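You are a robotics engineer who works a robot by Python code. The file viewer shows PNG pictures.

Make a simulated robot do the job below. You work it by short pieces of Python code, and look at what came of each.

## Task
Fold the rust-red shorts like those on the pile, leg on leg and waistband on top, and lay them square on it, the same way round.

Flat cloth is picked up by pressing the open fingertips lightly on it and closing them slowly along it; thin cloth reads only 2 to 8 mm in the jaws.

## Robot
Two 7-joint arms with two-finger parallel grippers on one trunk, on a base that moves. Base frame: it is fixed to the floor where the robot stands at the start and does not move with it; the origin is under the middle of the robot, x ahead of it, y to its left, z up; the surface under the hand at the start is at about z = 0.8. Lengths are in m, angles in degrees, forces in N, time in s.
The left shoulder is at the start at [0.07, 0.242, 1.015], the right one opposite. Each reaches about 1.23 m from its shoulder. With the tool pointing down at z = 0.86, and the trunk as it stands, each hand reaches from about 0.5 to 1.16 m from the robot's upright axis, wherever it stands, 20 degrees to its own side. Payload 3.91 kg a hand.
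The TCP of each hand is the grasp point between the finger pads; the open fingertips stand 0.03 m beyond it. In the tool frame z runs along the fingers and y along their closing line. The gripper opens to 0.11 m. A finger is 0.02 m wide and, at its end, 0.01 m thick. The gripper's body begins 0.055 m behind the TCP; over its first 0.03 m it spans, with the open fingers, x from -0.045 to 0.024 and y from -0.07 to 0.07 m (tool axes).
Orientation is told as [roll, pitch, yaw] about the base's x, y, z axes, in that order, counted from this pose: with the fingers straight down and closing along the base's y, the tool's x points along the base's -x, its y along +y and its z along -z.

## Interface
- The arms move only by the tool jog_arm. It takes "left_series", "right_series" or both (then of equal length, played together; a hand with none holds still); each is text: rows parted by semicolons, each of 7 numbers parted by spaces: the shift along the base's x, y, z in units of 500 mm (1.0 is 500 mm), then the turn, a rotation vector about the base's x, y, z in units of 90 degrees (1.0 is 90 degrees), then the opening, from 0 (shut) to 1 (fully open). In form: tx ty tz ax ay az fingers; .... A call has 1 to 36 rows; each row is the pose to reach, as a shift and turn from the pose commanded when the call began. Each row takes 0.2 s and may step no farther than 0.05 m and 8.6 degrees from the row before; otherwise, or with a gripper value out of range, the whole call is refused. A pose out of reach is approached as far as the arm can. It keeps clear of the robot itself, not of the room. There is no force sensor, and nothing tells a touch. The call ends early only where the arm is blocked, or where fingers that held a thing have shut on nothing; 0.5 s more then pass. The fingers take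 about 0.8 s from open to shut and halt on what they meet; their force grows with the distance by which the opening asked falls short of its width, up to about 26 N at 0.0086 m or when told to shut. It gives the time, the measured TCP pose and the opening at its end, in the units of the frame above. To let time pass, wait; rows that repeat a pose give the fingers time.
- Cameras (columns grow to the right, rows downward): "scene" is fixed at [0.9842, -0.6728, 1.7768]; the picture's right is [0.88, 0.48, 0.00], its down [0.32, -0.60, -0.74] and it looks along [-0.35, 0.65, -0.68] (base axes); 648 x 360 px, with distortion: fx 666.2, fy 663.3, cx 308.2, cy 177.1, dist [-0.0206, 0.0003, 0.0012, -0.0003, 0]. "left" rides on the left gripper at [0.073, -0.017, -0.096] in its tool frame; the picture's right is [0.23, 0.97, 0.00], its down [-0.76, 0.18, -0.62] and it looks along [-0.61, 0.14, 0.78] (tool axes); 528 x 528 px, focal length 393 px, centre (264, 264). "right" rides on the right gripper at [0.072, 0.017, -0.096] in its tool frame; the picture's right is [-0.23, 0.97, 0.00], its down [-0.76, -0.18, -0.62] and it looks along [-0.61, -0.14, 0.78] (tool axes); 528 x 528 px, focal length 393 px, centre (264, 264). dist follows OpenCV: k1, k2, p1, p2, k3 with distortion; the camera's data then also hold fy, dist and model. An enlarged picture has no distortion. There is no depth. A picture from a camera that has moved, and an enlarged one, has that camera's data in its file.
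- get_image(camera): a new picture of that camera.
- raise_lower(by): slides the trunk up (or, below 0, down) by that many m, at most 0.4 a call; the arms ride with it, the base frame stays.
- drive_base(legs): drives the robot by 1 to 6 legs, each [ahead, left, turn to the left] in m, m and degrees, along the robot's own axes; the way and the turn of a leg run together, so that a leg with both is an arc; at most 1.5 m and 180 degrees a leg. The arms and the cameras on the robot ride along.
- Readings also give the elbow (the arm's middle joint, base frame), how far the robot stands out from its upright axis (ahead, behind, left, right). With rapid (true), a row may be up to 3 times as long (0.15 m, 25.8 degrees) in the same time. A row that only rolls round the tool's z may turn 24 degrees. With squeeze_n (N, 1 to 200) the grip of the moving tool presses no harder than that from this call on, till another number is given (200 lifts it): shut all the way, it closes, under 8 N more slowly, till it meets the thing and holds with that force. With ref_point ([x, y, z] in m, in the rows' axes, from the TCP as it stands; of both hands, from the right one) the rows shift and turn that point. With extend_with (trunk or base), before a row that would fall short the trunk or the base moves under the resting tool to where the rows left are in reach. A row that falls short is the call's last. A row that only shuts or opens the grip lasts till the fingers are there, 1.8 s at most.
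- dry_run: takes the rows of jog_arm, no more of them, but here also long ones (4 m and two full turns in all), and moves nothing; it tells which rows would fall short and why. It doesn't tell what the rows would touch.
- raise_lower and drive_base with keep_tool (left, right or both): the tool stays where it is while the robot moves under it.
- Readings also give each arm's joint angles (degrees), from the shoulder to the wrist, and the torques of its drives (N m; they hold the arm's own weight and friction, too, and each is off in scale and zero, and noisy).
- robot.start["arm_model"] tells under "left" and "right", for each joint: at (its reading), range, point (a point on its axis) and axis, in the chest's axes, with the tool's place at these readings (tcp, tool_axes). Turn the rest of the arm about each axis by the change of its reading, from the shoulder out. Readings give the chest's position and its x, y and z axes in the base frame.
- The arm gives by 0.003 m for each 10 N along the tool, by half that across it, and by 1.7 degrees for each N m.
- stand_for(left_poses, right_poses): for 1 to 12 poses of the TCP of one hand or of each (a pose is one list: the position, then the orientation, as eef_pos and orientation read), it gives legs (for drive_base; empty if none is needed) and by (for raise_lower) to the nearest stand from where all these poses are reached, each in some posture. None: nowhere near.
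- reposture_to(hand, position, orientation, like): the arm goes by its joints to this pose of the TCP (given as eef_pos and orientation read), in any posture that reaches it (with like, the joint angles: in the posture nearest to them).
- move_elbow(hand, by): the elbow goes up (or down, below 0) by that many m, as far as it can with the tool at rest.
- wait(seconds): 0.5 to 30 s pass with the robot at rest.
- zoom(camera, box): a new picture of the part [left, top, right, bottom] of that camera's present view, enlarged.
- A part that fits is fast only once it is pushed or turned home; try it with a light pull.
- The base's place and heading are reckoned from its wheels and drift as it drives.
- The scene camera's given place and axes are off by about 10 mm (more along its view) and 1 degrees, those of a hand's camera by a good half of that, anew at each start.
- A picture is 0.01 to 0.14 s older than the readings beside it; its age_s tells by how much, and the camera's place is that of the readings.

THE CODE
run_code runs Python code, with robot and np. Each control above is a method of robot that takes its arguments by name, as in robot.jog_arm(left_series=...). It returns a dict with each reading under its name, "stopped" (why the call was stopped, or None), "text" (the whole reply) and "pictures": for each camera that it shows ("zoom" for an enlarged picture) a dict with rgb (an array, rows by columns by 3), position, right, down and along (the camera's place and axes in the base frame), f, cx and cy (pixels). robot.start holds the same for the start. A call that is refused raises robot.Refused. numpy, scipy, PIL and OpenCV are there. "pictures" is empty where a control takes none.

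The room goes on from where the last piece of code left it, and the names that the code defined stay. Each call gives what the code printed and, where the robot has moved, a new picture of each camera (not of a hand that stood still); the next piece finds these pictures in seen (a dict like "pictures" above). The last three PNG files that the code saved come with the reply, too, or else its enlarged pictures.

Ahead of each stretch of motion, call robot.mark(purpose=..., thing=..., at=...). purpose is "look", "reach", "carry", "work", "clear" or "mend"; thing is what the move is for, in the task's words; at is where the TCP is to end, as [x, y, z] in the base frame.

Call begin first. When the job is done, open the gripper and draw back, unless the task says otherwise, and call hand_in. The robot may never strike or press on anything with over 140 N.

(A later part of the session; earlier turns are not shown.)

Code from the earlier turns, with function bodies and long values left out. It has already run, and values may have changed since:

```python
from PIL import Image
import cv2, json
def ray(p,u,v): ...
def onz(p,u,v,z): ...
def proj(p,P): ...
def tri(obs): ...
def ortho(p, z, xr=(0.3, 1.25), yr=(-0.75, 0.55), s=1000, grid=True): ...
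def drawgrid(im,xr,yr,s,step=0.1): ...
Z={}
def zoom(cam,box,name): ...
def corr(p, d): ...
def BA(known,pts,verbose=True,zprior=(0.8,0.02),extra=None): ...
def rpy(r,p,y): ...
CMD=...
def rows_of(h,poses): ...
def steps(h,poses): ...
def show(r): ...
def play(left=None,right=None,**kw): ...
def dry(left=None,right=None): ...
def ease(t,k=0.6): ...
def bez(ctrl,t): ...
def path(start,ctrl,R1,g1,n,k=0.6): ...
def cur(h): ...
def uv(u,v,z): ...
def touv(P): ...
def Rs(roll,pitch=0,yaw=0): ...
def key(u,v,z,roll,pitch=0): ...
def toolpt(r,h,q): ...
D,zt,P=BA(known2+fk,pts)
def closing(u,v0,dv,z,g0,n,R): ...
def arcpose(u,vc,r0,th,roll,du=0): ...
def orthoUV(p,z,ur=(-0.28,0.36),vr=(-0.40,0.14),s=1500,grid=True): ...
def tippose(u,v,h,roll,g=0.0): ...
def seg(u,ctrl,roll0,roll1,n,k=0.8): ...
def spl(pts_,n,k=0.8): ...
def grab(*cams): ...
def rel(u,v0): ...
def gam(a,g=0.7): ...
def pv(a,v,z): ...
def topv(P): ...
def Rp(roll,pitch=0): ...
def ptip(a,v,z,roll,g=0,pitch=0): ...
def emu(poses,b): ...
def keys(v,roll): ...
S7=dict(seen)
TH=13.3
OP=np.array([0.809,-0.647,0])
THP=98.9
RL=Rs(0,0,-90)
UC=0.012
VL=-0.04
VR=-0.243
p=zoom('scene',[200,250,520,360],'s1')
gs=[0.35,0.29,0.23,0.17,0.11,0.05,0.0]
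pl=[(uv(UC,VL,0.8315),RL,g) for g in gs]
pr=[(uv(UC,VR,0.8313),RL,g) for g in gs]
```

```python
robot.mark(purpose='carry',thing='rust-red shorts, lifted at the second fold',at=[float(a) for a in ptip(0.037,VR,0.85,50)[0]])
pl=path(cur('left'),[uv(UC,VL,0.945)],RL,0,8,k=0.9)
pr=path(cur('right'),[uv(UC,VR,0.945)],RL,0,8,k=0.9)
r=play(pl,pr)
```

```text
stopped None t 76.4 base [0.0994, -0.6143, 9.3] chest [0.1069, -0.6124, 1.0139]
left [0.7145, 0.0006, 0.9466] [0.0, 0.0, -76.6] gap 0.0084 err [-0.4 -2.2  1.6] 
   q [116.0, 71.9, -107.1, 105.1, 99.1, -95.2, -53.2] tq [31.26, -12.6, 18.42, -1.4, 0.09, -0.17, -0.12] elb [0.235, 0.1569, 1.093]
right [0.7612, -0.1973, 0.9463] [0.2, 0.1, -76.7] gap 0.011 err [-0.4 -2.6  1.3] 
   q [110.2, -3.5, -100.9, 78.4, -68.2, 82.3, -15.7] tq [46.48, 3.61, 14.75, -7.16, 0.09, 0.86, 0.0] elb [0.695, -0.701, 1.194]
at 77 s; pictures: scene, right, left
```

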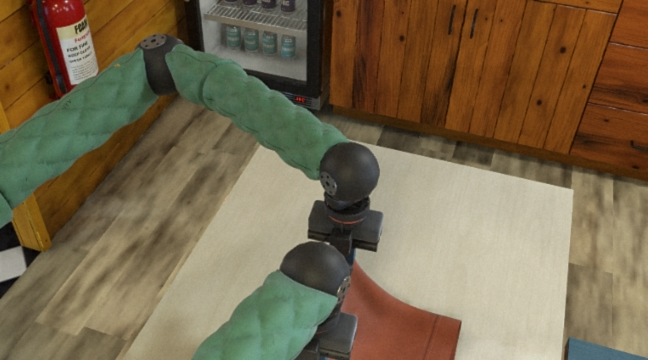

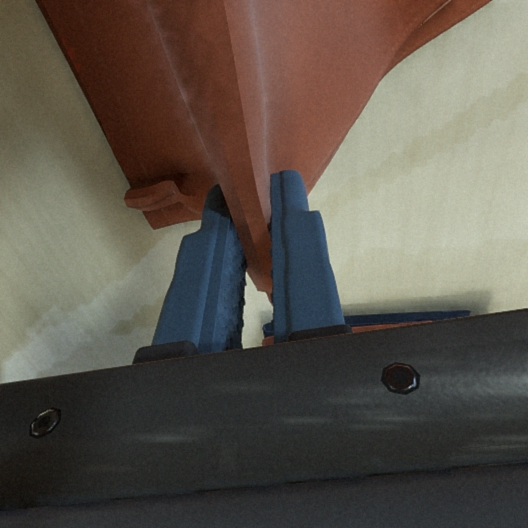

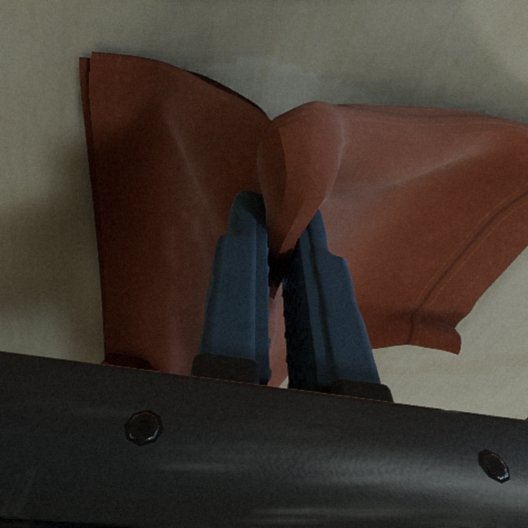

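```python
def pair(mid,yaw,roll,half=(VL-VR)/2,g=0):
    # mid: midpoint between the fingertips; yaw: direction of the waist half
    t=np.radians(yaw);ev=np.array([-np.sin(t),np.cos(t),0]);R=rpy(0,0,yaw-90)*rpy(roll,0,0);d=R.apply([0,0,-1])
    return (mid+half*ev-0.03*d,R,g),(mid-half*ev-0.03*d,R,g)
VM=(VL+VR)/2
m0=uv(UC,VM,0.915);m1=pv(0.37,VM,1.05)
n=24;pl=[];pr=[]
for i in range(1,n+1):
    t=i/n;s=ease(t,0.8);sz=ease(min(1,t/0.38),0.9);sx=ease(max(0,(t-0.2)/0.8),0.9)
    m=m0+(m1-m0)*np.array([sx,sx,sz])
    a,b=pair(m,TH+(THP-TH)*sx,0);pl.append(a);pr.append(b)
d=dry(pl,pr)
if 'every row is in reach' in d['text']: r=play(pl,pr)
```

```text
left 24 (np.float64(0.0241), np.float64(6.7))
right 24 (np.float64(0.0223), np.float64(6.7))
every row is in reach
stopped None t 81.8 base [0.0994, -0.6143, 9.3] chest [0.1088, -0.6138, 1.0141]
left [0.7913, -0.2776, 1.082] [0.1, 0.3, 8.9] gap 0.0065 err [ 0.  -2.3  2. ] 
   q [124.2, 46.2, -106.0, 102.9, 114.1, -94.1, 54.1] tq [41.18, -8.92, 17.1, -4.58, 0.6, -0.21, -0.09] elb [0.406, 0.044, 1.231]
right [0.9915, -0.2468, 1.0818] [-0.1, 0.2, 8.8] gap 0.0084 err [-0.3 -2.9  1.8] 
   q [108.3, -10.2, -92.7, 36.0, -74.6, 100.6, -132.5] tq [53.2, 1.05, 7.87, -5.24, -0.01, 0.42, -0.23] elb [0.678, -0.64, 1.179]
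at 82 s; pictures: scene, right, left
```

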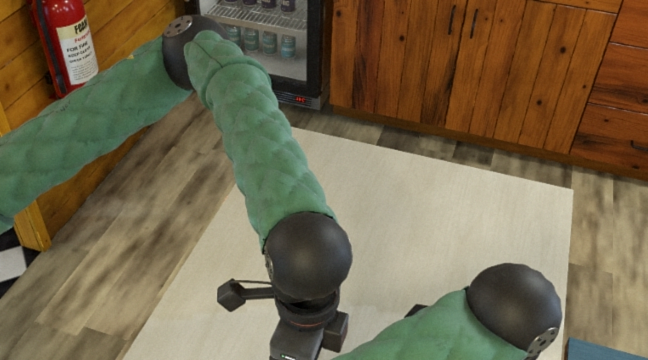

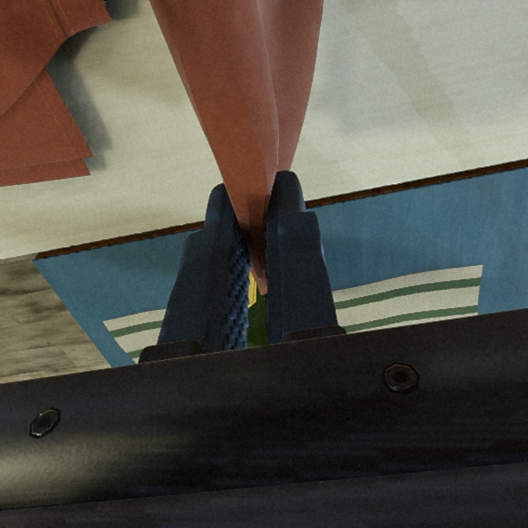

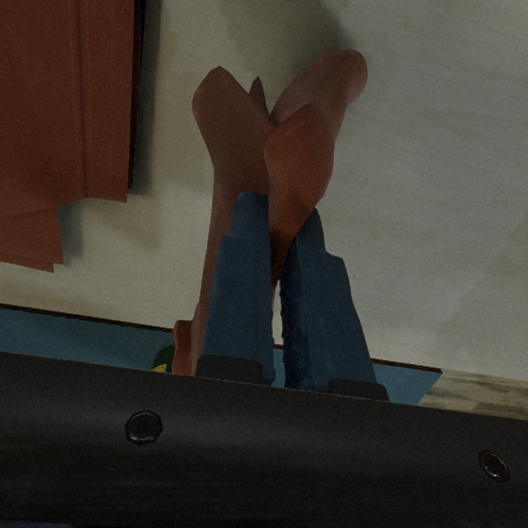

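```python
S9=dict(seen)
p=zoom('left',[120,20,420,400],'l1');Image.fromarray(gam(p['rgb'],0.6)).resize((900,900),Image.LANCZOS).save('l1.png')
def orthoP(p,z,ar=(-0.1,0.55),vr=(-0.40,0.1),s=1400):
    # up = -v (away from robot), left = +a
    vs=np.arange(vr[0],vr[1],1/s);As=np.arange(ar[1],ar[0],-1/s)
    V,A_=np.meshgrid(vs,As,indexing='ij');t=np.radians(THP)
    W=np.stack([OP[0]+A_*np.cos(t)-V*np.sin(t),OP[1]+A_*np.sin(t)+V*np.cos(t),np.full_like(V,z)],-1)
    q=proj(p,W).astype(np.float32);im=gam(np.ascontiguousarray(cv2.remap(p['rgb'],q[...,0],q[...,1],cv2.INTER_CUBIC)))
    return drawgrid(im,(-vr[1],-vr[0]),ar,s,0.05)
Image.fromarray(np.hstack([orthoP(corr(S9[k],D[k]),0.827) for k in('left','right')])).save('a.png')
lc=corr(S9['left'],D['left']);rc=corr(S9['right'],D['right']);r7=corr(S7['right'],D['right'])
for n,o in dict(waistO=[(lc,127,202),(rc,109,21),(r7,372,131.5)],hemU=[(lc,64,264),(rc,92,156),(r7,391,203)],hemL=[(lc,53,272),(rc,90,175),(r7,393.5,212)]).items():
    X,e=tri(o);print(n,topv(X),e)
for z in(0.82,0.83): print([topv(onz(r7,a,b,z)) for a,b in((207,37),(130,231),(299,283))])
```

```text
waistO [ 0.2597 -0.1891  0.8219] [0.0008, 0.0015, 0.0017]
hemU [ 0.1917 -0.2855  0.8214] [0.0018, 0.0004, 0.0019]
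hemL [ 0.1774 -0.3046  0.8169] [0.0018, 0.0002, 0.0018]
[array([0.2646, 0.0036, 0.82  ]), array([-0.008 , -0.0017,  0.82  ]), array([-0.0121, -0.276 ,  0.82  ])]
[array([0.2686, 0.0049, 0.83  ]), array([ 3.4e-03, -3.0e-04,  8.3e-01]), array([-5.000e-04, -2.671e-01,  8.300e-01])]
at 83 s; pictures: l1.png, a.png
```

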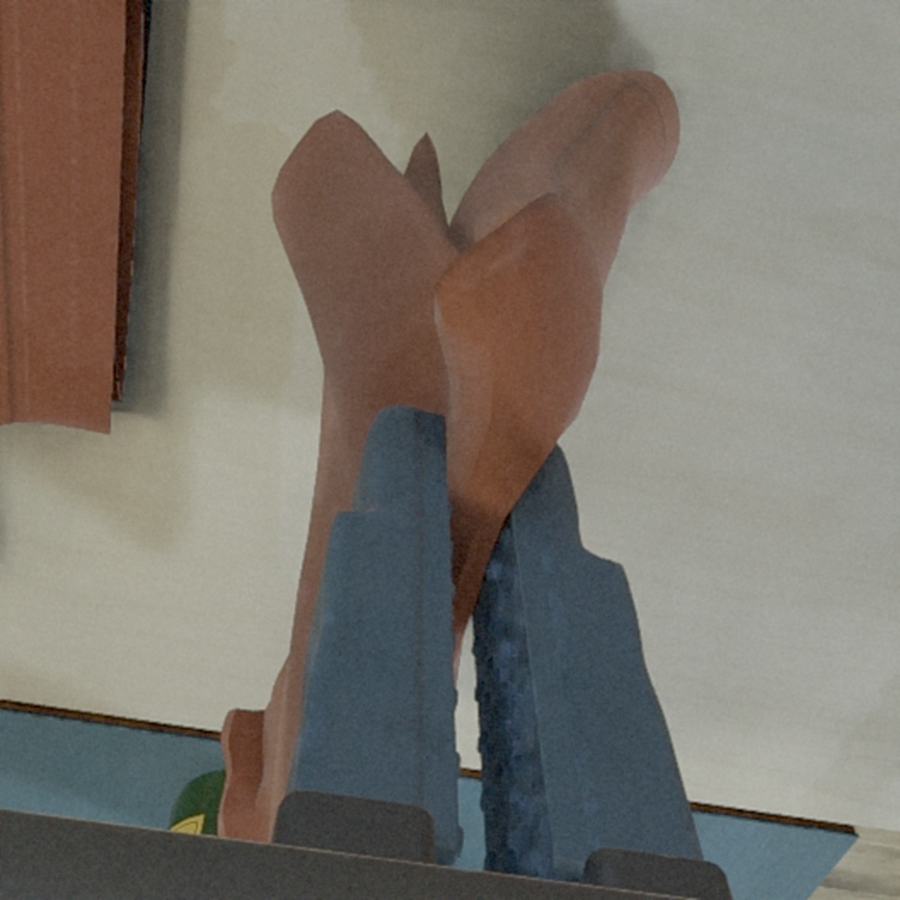

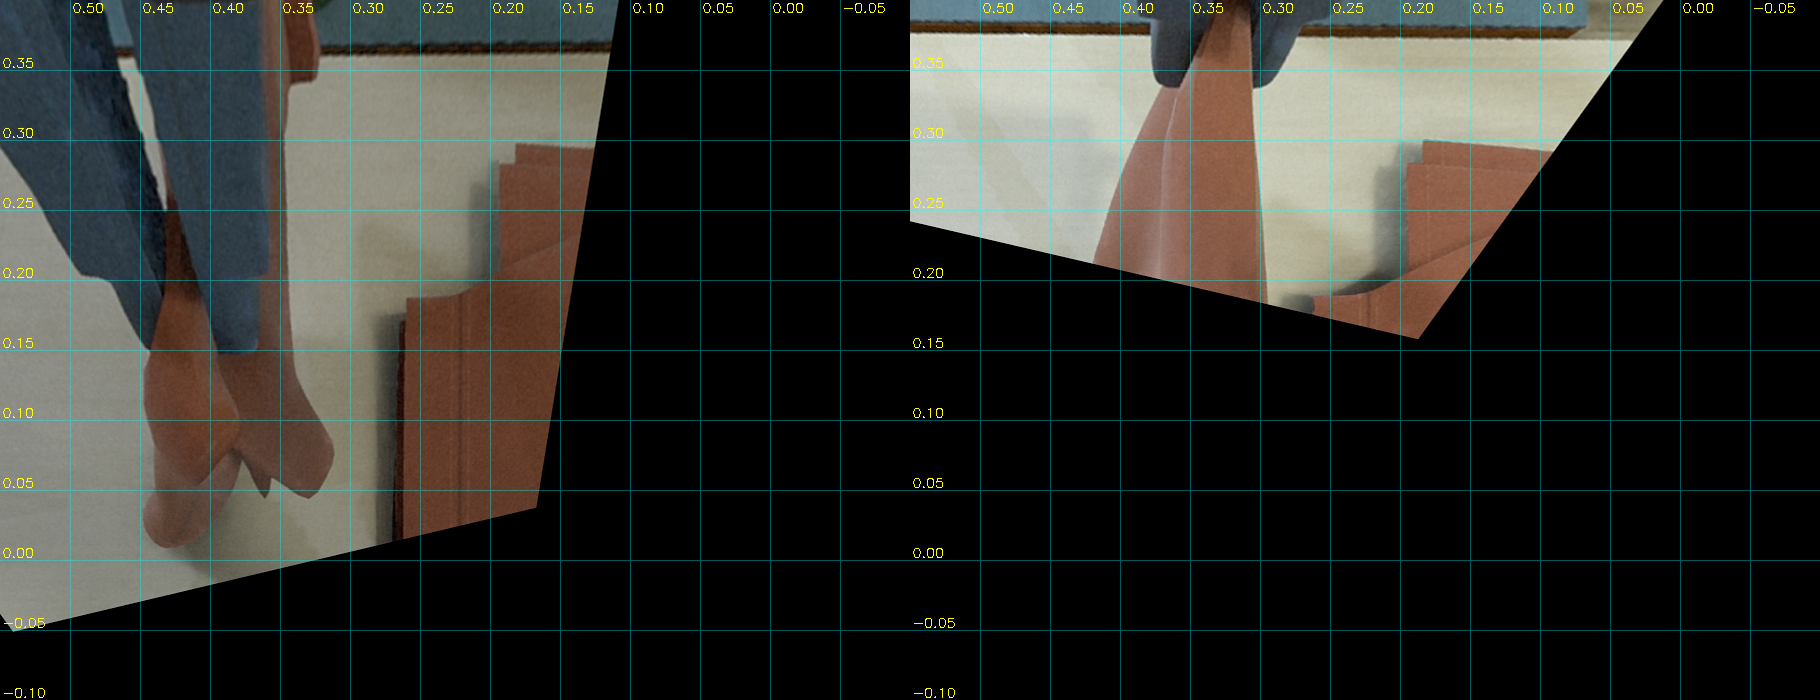

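```python
def laypath(rollend,n=22):
    pl=[];pr=[]
    for (a,z),s in spl([(0.37,1.05),(0.345,0.997),(0.30,0.972),(0.24,0.957),(0.17,0.925),(0.10,0.88),(0.046,0.846)],n,0.75):
        l,r_=pair(pv(a,VM,z),THP,rollend*min(1,max(0,(s-0.12)/0.8)));pl.append(l);pr.append(r_)
    return pl,pr
for ro in(58,52,45):
    pl,pr=laypath(ro)
    ext=[pair(pv(a,VM,z),THP,ro,g=0.4) for a,z in((0.03,0.845),(-0.04,0.87))]
    d=dry(pl+[e[0] for e in ext],pr+[e[1] for e in ext])
    if 'every row is in reach' in d['text']: break
print(ro)
if 'every row is in reach' in d['text']:
    robot.mark(purpose='carry',thing='lay the folded rust-red shorts on the pile',at=[float(a) for a in pr[-1][0]])
    r=play(pl,pr)
```

```text
left 24 (np.float64(0.0743), np.float64(4.7))
right 24 (np.float64(0.0743), np.float64(4.7))
every row is in reach
58
stopped None t 88.7 base [0.0994, -0.6143, 9.3] chest [0.1102, -0.6216, 1.0132]
left [0.8443, -0.6228, 0.8638] [58.1, 0.0, 9.1] gap 0.0065 err [-1.  -2.3  1.9] 
   q [117.0, -10.7, -129.5, 81.4, 111.4, -111.2, 72.4] tq [48.67, 11.94, 10.58, -7.34, 0.35, -0.77, -0.12] elb [0.623, -0.422, 1.232]
right [1.0453, -0.5935, 0.8629] [58.0, 0.3, 8.8] gap 0.0084 err [-0.6 -4.4  1. ] 
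   q [75.5, 37.5, -69.8, 77.0, -55.3, 64.8, -151.6] tq [49.47, -0.67, 17.49, 4.59, 0.69, 0.04, -0.01] elb [0.686, -1.078, 0.914]
at 89 s; pictures: scene, right, left
```

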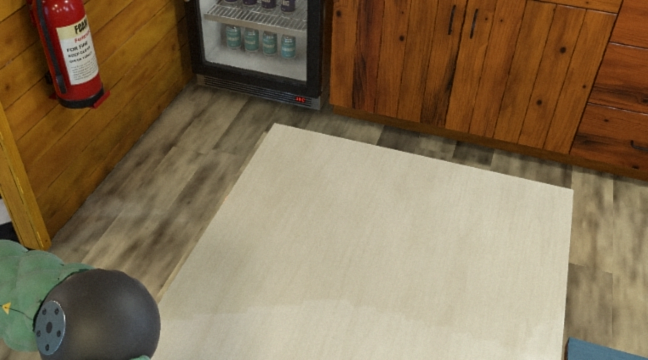

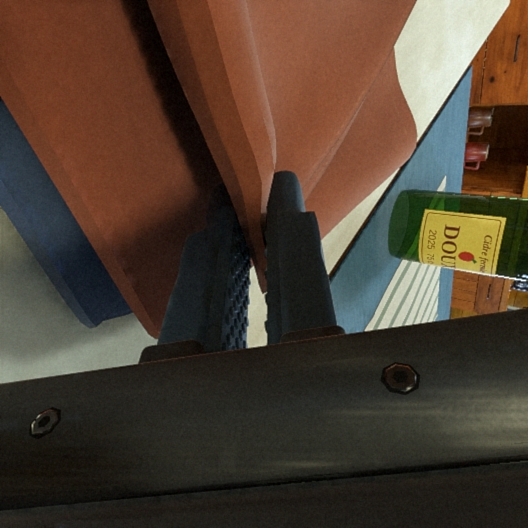

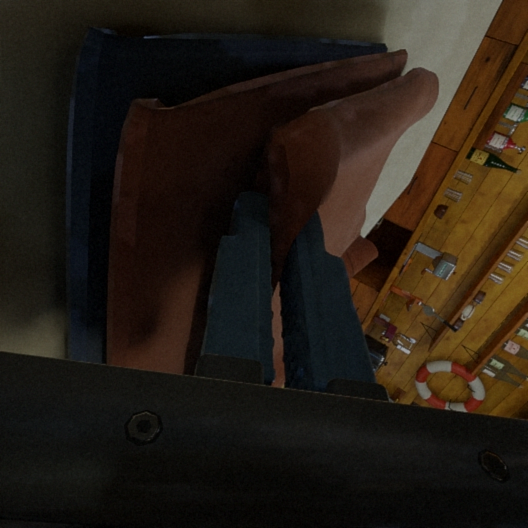

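```python
S10=dict(seen)
p=zoom('left',[60,0,460,400],'l1');Image.fromarray(gam(p['rgb'],0.5)).resize((1056,1056),Image.LANCZOS).save('l1.png')
p=zoom('right',[0,0,440,440],'r1');Image.fromarray(gam(p['rgb'],0.8)).resize((1056,1056),Image.LANCZOS).save('r1.png')
lc=corr(S10['left'],D['left']);rc=corr(S10['right'],D['right'])
print('left cam',topv(lc['position']),'right cam',topv(rc['position']))
for z in(0.815,0.823,0.83,0.84,0.85):
    print(z,'pile crease',topv(onz(lc,134,100,z))[:2],'pile waist',topv(onz(lc,405,50,z))[:2],'my waist',topv(onz(lc,428,70,z))[:2],'my waist outer',topv(onz(lc,370,243,z))[:2],'R pile crease',topv(onz(rc,155,338,z))[:2],'R hem',topv(onz(rc,416,140,z))[:2])
```

```text
left cam [-0.0666  0.0329  0.8922] right cam [-0.0525 -0.1743  0.9267]
0.815 pile crease [ 0.0093 -0.0034] pile waist [0.2811 0.0023] my waist [ 0.4215 -0.0203] my waist outer [ 0.6736 -0.3745] R pile crease [-0.0026 -0.279 ] R hem [ 0.3475 -0.3587]
0.823 pile crease [0.0014 0.0003] pile waist [0.245  0.0055] my waist [ 0.3709 -0.0148] my waist outer [ 0.5969 -0.3323] R pile crease [-0.0062 -0.2715] R hem [ 0.3189 -0.3455]
0.83 pile crease [-0.0055  0.0036] pile waist [0.2135 0.0082] my waist [ 0.3267 -0.01  ] my waist outer [ 0.5298 -0.2954] R pile crease [-0.0093 -0.2649] R hem [ 0.2938 -0.334 ]
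0.84 pile crease [-0.0153  0.0083] pile waist [0.1685 0.0122] my waist [ 0.2634 -0.0031] my waist outer [ 0.4339 -0.2426] R pile crease [-0.0138 -0.2556] R hem [ 0.258  -0.3175]
0.85 pile crease [-0.0251  0.0131] pile waist [0.1234 0.0162] my waist [0.2002 0.0038] my waist outer [ 0.338  -0.1898] R pile crease [-0.0183 -0.2462] R hem [ 0.2222 -0.301 ]
at 89 s; pictures: l1.png, r1.png
```

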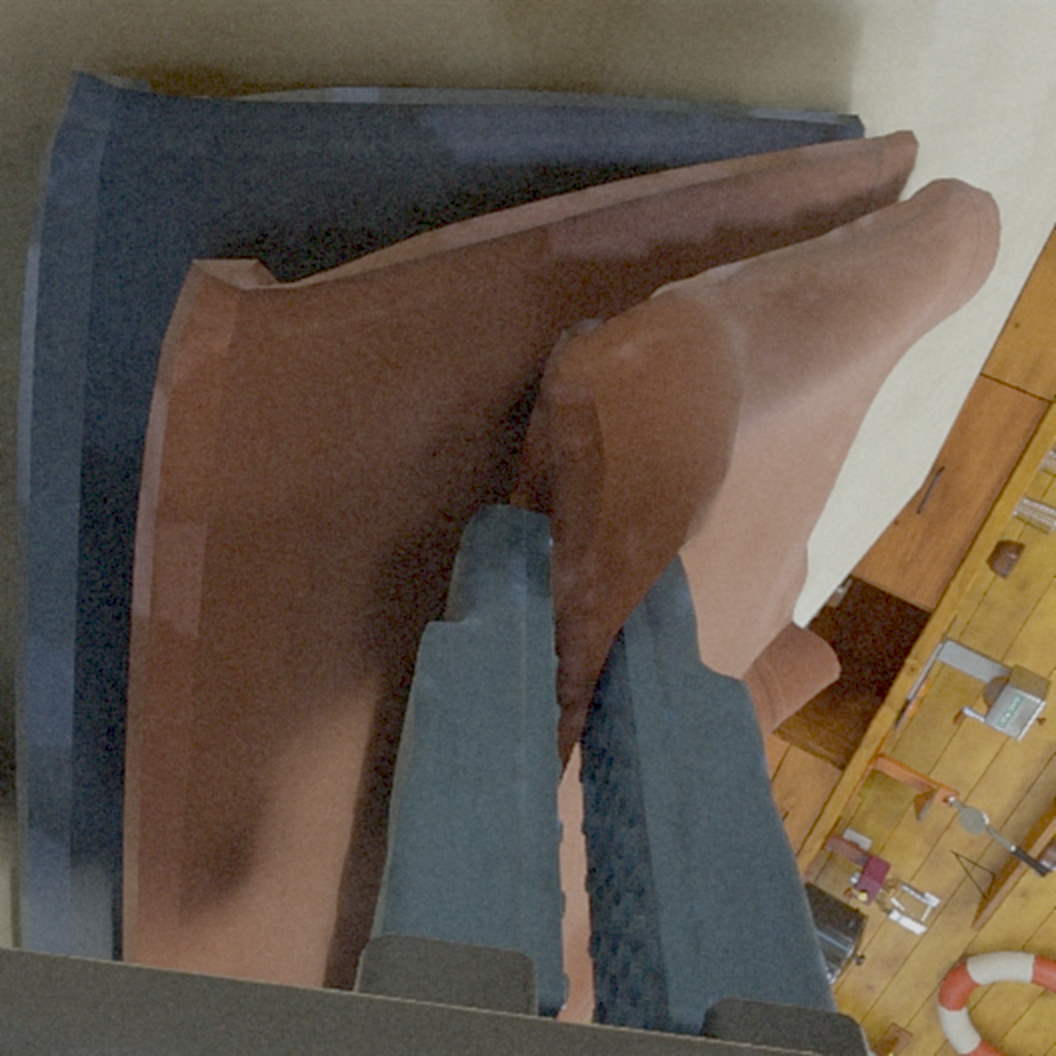

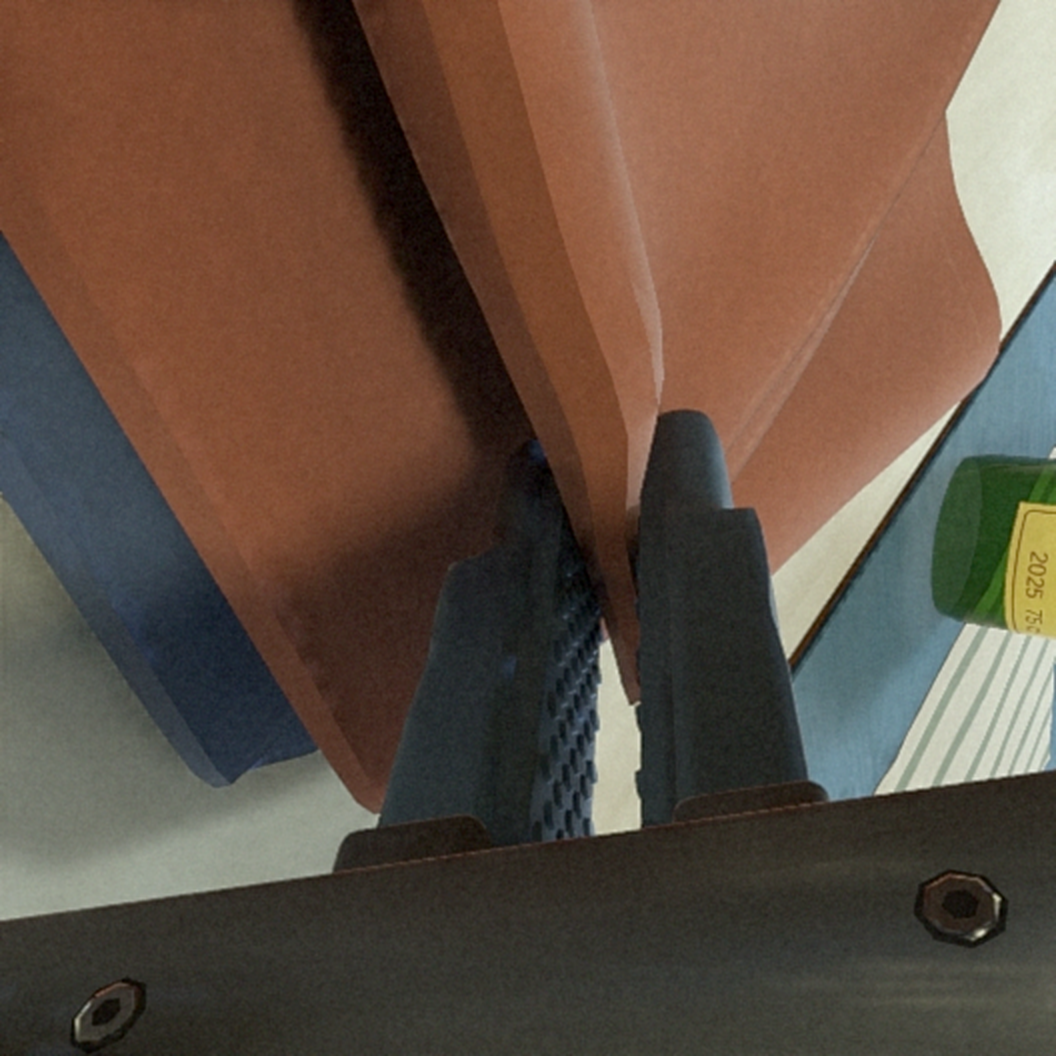

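```python
ro=58;ey=np.array([np.cos(np.radians(ro)),np.sin(np.radians(ro))])
def both(a,z,roll,g,dv=0.005): return pair(pv(a,VM+dv,z),THP,roll,g=g)
seq=[both(0.042,0.845,ro,0,0.002),both(0.035,0.8435,ro,0,0.004),both(0.031,0.8425,ro,0)]
pl=[s[0] for s in seq];pr=[s[1] for s in seq]
robot.mark(purpose='carry',thing='square the folded rust-red shorts on the pile',at=[float(a) for a in pr[-1][0]])
d=dry(pl,pr)
r=play(pl,pr)
def op(a,z,g,roll=ro):
    sh=max(0,g*0.11-0.008)/2*ey; return both(a+sh[0],z+sh[1],roll,g)
seq=[op(0.031,0.8425,0.14),op(0.031,0.8425,0.22),op(0.030,0.8425,0.30),op(0.024,0.843,0.32),op(0.013,0.844,0.32),op(0.0,0.845,0.32),op(-0.014,0.847,0.32),op(-0.028,0.853,0.32,56),op(-0.04,0.868,0.34,53)]
pl=[s[0] for s in seq];pr=[s[1] for s in seq]
pl+=path(pl[-1],[pl[-1][0]+[0,-0.01,0.12],[0.79,-0.53,1.12]],Rp(0),1.0,14,k=0.5)
pr+=path(pr[-1],[pr[-1][0]+[0,-0.02,0.10],[0.95,-0.80,1.08]],Rp(15),1.0,14,k=0.5)
d=dry(pl,pr)
if 'every row is in reach' in d['text']:
    robot.mark(purpose='clear',thing='let go of the rust-red shorts on the pile',at=[0.79,-0.53,1.12])
    r=play(pl,pr)
```

```text
left 3 (np.float64(0.0074), np.float64(0.0))
right 3 (np.float64(0.0074), np.float64(0.0))
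every row is in reach
stopped None t 89.6 base [0.0994, -0.6143, 9.3] chest [0.1101, -0.6219, 1.0132]
left [0.842, -0.6376, 0.8599] [58.3, 0.0, 9.1] gap 0.0068 err [-0.7 -1.5  1.5] 
   q [116.4, -11.9, -129.0, 80.3, 111.7, -111.8, 72.8] tq [48.06, 11.78, 11.09, -7.01, 0.46, -0.68, -0.18] elb [0.625, -0.432, 1.226]
right [1.0429, -0.6089, 0.8595] [58.1, 0.3, 8.8] gap 0.0084 err [-0.4 -4.2  1.1] 
   q [74.9, 38.9, -69.3, 77.8, -55.1, 65.2, -152.1] tq [48.36, -0.43, 16.69, 3.61, 0.59, 0.39, -0.17] elb [0.68, -1.089, 0.911]
left 23 (np.float64(0.0275), np.float64(4.8))
right 23 (np.float64(0.0235), np.float64(3.5))
every row is in reach
stopped None t 95.5 base [0.0994, -0.6143, 9.3] chest [0.1086, -0.6201, 1.0136]
left [0.7894, -0.5314, 1.1219] [0.2, 0.2, 8.8] gap 0.1094 err [-0.6 -1.4  1.9] 
   q [127.1, 25.0, -103.7, 98.9, 122.9, -88.5, 69.2] tq [43.24, 0.1, 15.16, -7.46, 0.47, -0.11, 0.04] elb [0.503, -0.112, 1.312]
right [0.9489, -0.8016, 1.0812] [15.3, -0.1, 8.6] gap 0.1098 err [-1.1 -1.6  1.2] 
   q [102.2, 51.5, -79.2, 91.0, -70.7, 99.1, -135.3] tq [40.77, -11.31, 15.72, -1.72, 0.39, 0.36, -0.17] elb [0.619, -1.189, 1.098]
at 96 s; pictures: scene, right, left
```

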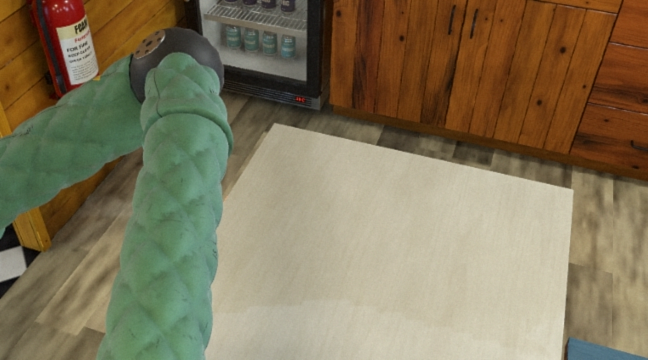

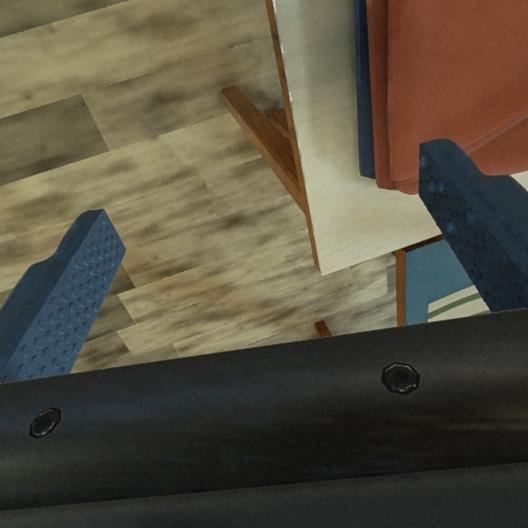

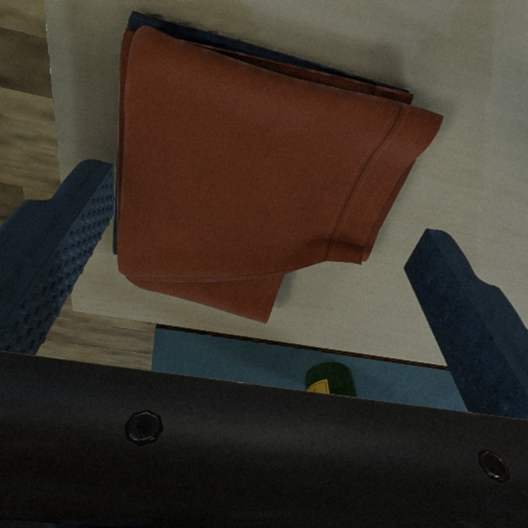

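```python
S11=dict(seen)
p=zoom('left',[90,0,460,370],'l1');Image.fromarray(gam(p['rgb'],0.6)).resize((1110,1110),Image.LANCZOS).save('l1.png')
p=zoom('right',[318,0,528,210],'r1');Image.fromarray(gam(p['rgb'],0.8)).resize((840,840),Image.LANCZOS).save('r1.png')
ar=(-0.08,0.36);vr=(-0.38,0.06);s=2000
ims=[]
for pic,z in((corr(Z['l1'],D['left']),0.842),(corr(S7['right'],D['right']),0.824)):
    im=orthoP(pic,z,ar,vr,s)
    poly=[(0.266,0.004),(0.262,-0.189),(0.222,-0.19),(0.19,-0.21),(0.192,-0.286),(0.178,-0.304),(-0.006,-0.272),(-0.002,-0.001)]
    cv2.polylines(im,[np.array([[(ar[1]-a)*s,(v-vr[0])*s] for a,v in poly]).astype(np.int32)],True,(0,255,0),1);ims.append(im)
Image.fromarray(np.hstack(ims)).save('a.png')
```

```text
at 96 s; pictures: l1.png, r1.png, a.png
```

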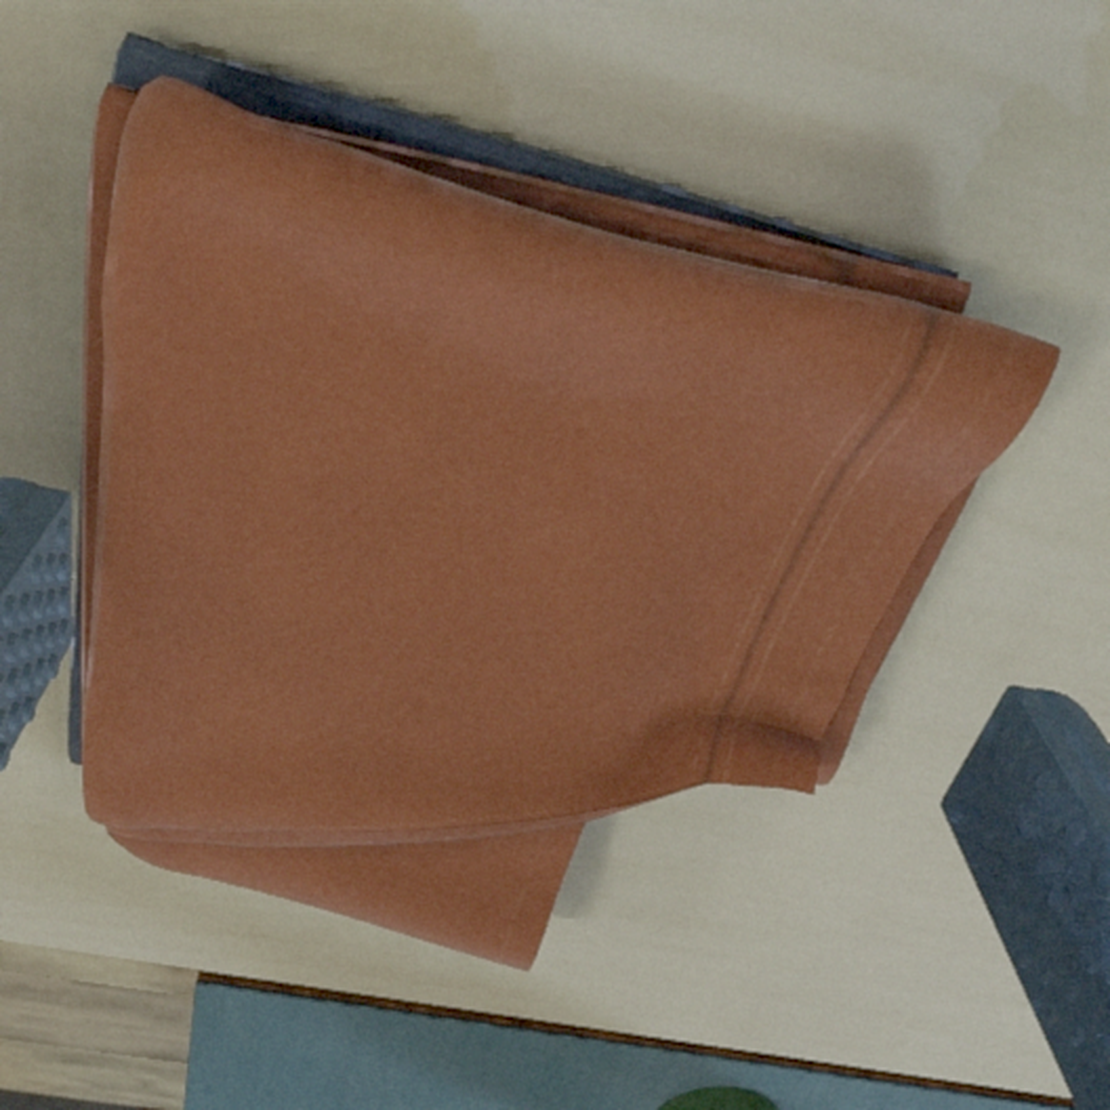

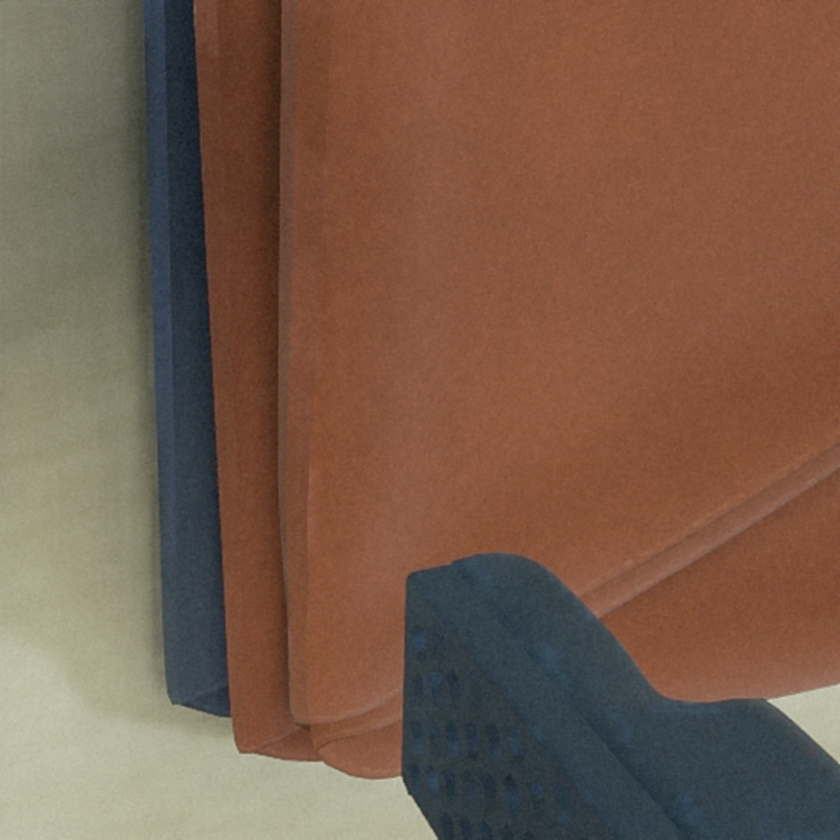

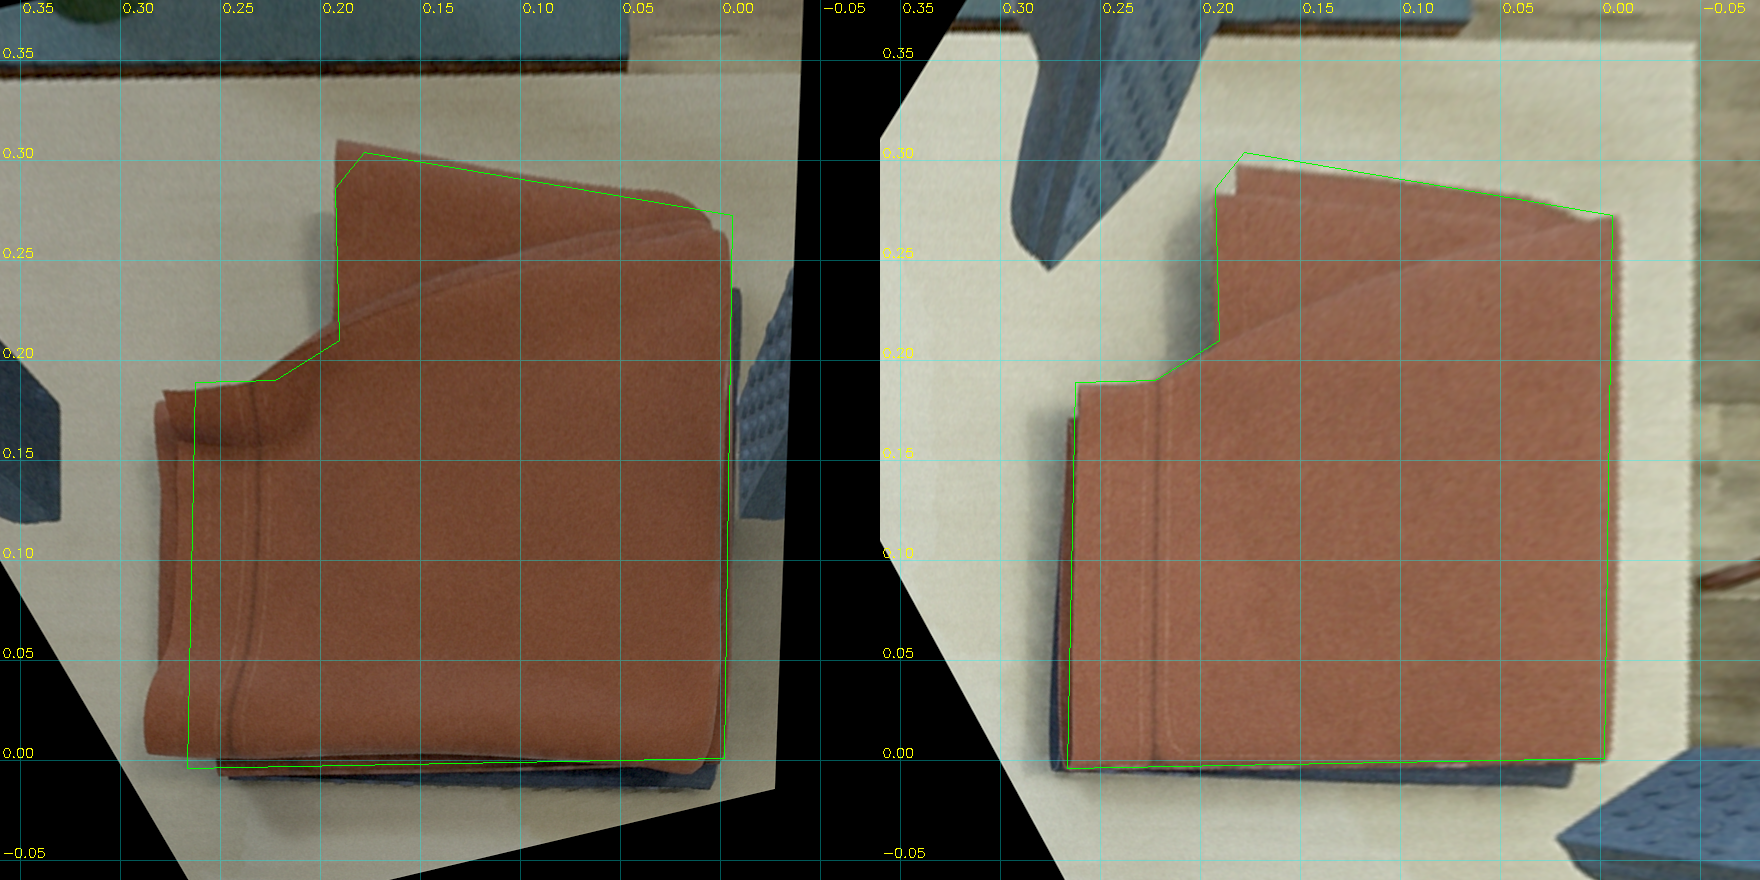

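```python
l10=corr(S10['left'],D['left']);l11=corr(Z['l1'],D['left']);k=528/1110
for n,o in dict(corner=[(l10,377,251),(l11,814*k,793*k)],corner2=[(l10,360,237),(l11,814*k,793*k)],band=[(l10,350,268),(l11,711*k,783*k)],loop=[(l10,432,75),(l11,1059*k,349*k)],pilewaist=[(l10,405,50),(l11,969*k,283*k)],pilecrease=[(l10,134,100),(l11,108*k,85*k)]).items():
    X,e=tri(o);print(n,topv(X),e)
p=zoom('left',[290,200,400,310],'l2');Image.fromarray(gam(p['rgb'],0.6)).save('l2.png')
```

```text
corner [ 0.2677 -0.1607  0.8681] [0.0052, 0.0052]
corner2 [ 0.2783 -0.1678  0.8487] [0.0111, 0.0111]
band [ 0.2339 -0.1714  0.857 ] [0.0066, 0.0066]
loop [ 0.2873 -0.0061  0.8404] [0.0018, 0.0018]
pilewaist [0.2598 0.0038 0.8198] [0.0003, 0.0003]
pilecrease [-2.600e-03  1.000e-04  8.272e-01] [0.0021, 0.0021]
at 96 s; pictures: l2.png
```

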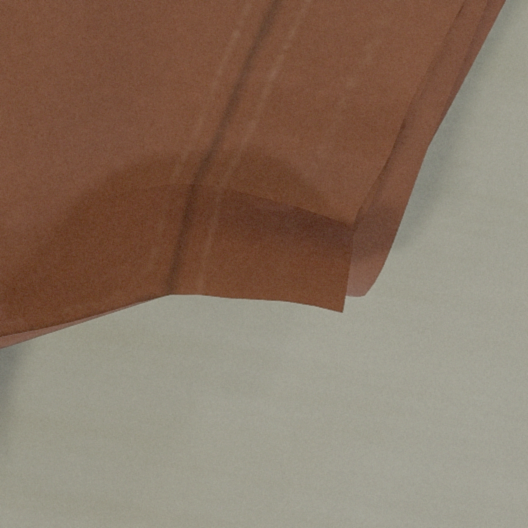

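```python
def lt(v,z,g=0.14,a=0.243): return ptip(a,v,z,0,g)
p0=lt(-0.128,0.852)
pl=path(cur('left'),[p0[0]+[-0.03,0,0.10],p0[0]],Rp(0),0.14,11,k=0.6)
pl+=[lt(-0.139,0.845),lt(-0.150,0.840),lt(-0.159,0.8355),lt(-0.165,0.832),lt(-0.167,0.829),lt(-0.167,0.8285)]
d=dry(pl,None)
robot.mark(purpose='work',thing='smooth the raised waistband corner of the rust-red shorts',at=[float(a) for a in pl[-1][0]])
r=play(pl,None)
```

```text
left 17 (np.float64(0.037), np.float64(0.0))
every row is in reach
stopped None t 99.3 base [0.0994, -0.6143, 9.3] chest [0.1073, -0.6201, 1.0139]
left [0.9337, -0.3827, 0.867] [0.2, 0.2, 8.9] gap 0.0156 err [-2.7 -1.6  8.5] 
   q [109.9, 29.3, -114.3, 88.6, 107.8, -76.7, 53.5] tq [41.3, -1.61, 10.32, -4.98, -0.65, 0.89, -0.26] elb [0.552, -0.065, 1.167]
right [0.9482, -0.8019, 1.0816] [15.3, -0.1, 8.6] gap 0.1098 err [-1.8 -1.9  1.6] 
   q [102.1, 51.5, -79.2, 90.9, -70.7, 99.0, -135.4] tq [41.28, -11.76, 16.52, -2.64, 0.38, 0.45, -0.04] elb [0.619, -1.189, 1.098]
at 99 s; pictures: scene, left
```

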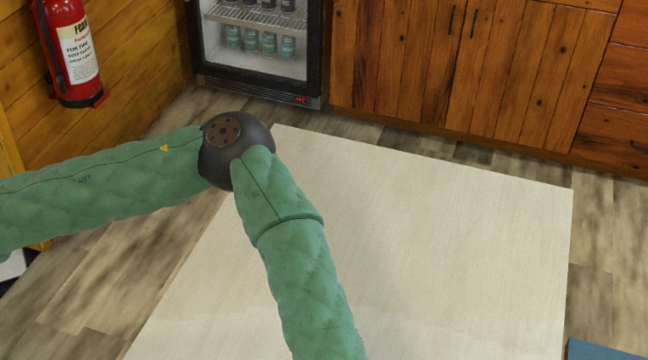

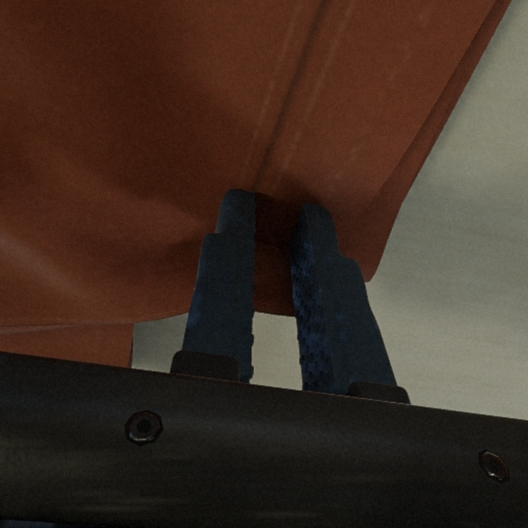

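```python
a=path(cur('left'),[CMD['left']['p']+[0,0,0.045]],Rp(0),0.14,3,k=0.3)
b=path(a[-1],[a[-1][0]+[0,0,0.10],[0.79,-0.50,1.12]],Rp(0),1.0,10,k=0.4)
dry(a+b,None)
robot.mark(purpose='clear',thing='draw back from the rust-red shorts on the pile',at=[0.79,-0.50,1.12])
r=play(a+b,None)
```

```text
left 13 (np.float64(0.0363), np.float64(0.0))
every row is in reach
stopped None t 103.1 base [0.0994, -0.6143, 9.3] chest [0.1086, -0.6202, 1.0149]
left [0.7896, -0.5024, 1.1219] [0.2, 0.3, 8.9] gap 0.1098 err [-0.4 -2.4  1.9] 
   q [127.2, 27.5, -104.3, 99.8, 122.5, -88.9, 67.7] tq [42.46, -1.35, 15.09, -6.68, 0.38, 0.09, -0.07] elb [0.491, -0.091, 1.309]
right [0.9487, -0.8018, 1.0815] [15.3, -0.1, 8.6] gap 0.1098 err [-1.3 -1.8  1.5] 
   q [102.1, 51.6, -79.2, 91.1, -70.7, 99.0, -135.3] tq [40.86, -12.08, 17.05, -1.53, 0.36, 0.44, -0.01] elb [0.618, -1.189, 1.099]
at 103 s; pictures: scene, left
```

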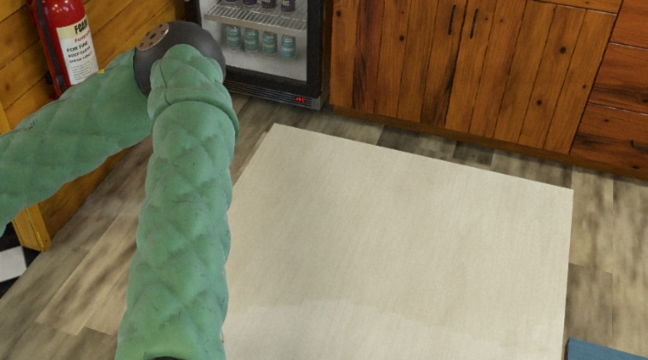

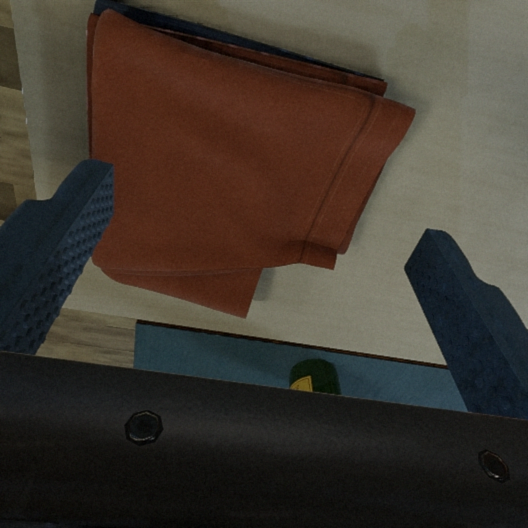

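```python
S12=dict(seen)
p=zoom('left',[70,0,430,360],'l3');Image.fromarray(gam(p['rgb'],0.6)).resize((1080,1080),Image.LANCZOS).save('l3.png')
im=orthoP(corr(Z['l3'],D['left']),0.842,ar,vr,s:=2000)
cv2.polylines(im,[np.array([[(ar[1]-a)*s,(v-vr[0])*s] for a,v in poly]).astype(np.int32)],True,(0,255,0),1)
Image.fromarray(im).save('a.png')
```

```text
at 103 s; pictures: l3.png, a.png
```

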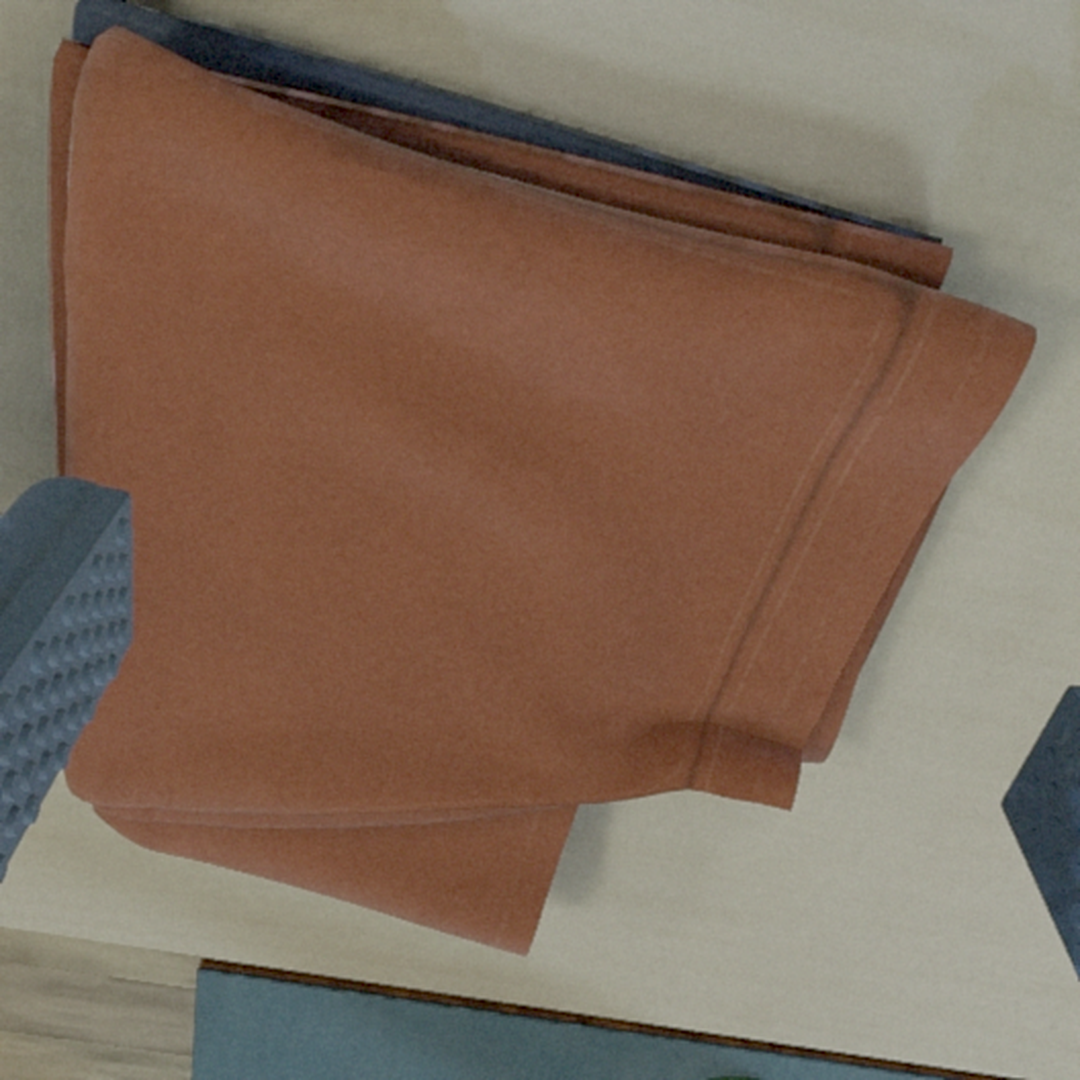

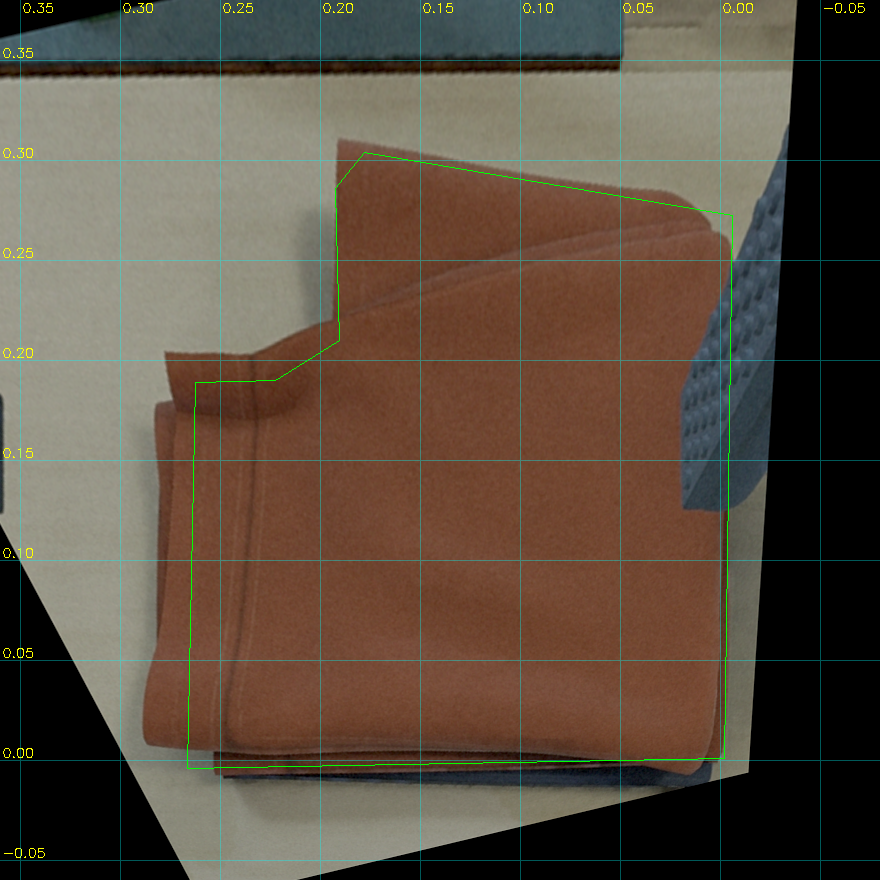

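Request:
hand_in()

```text
Handed in.
```

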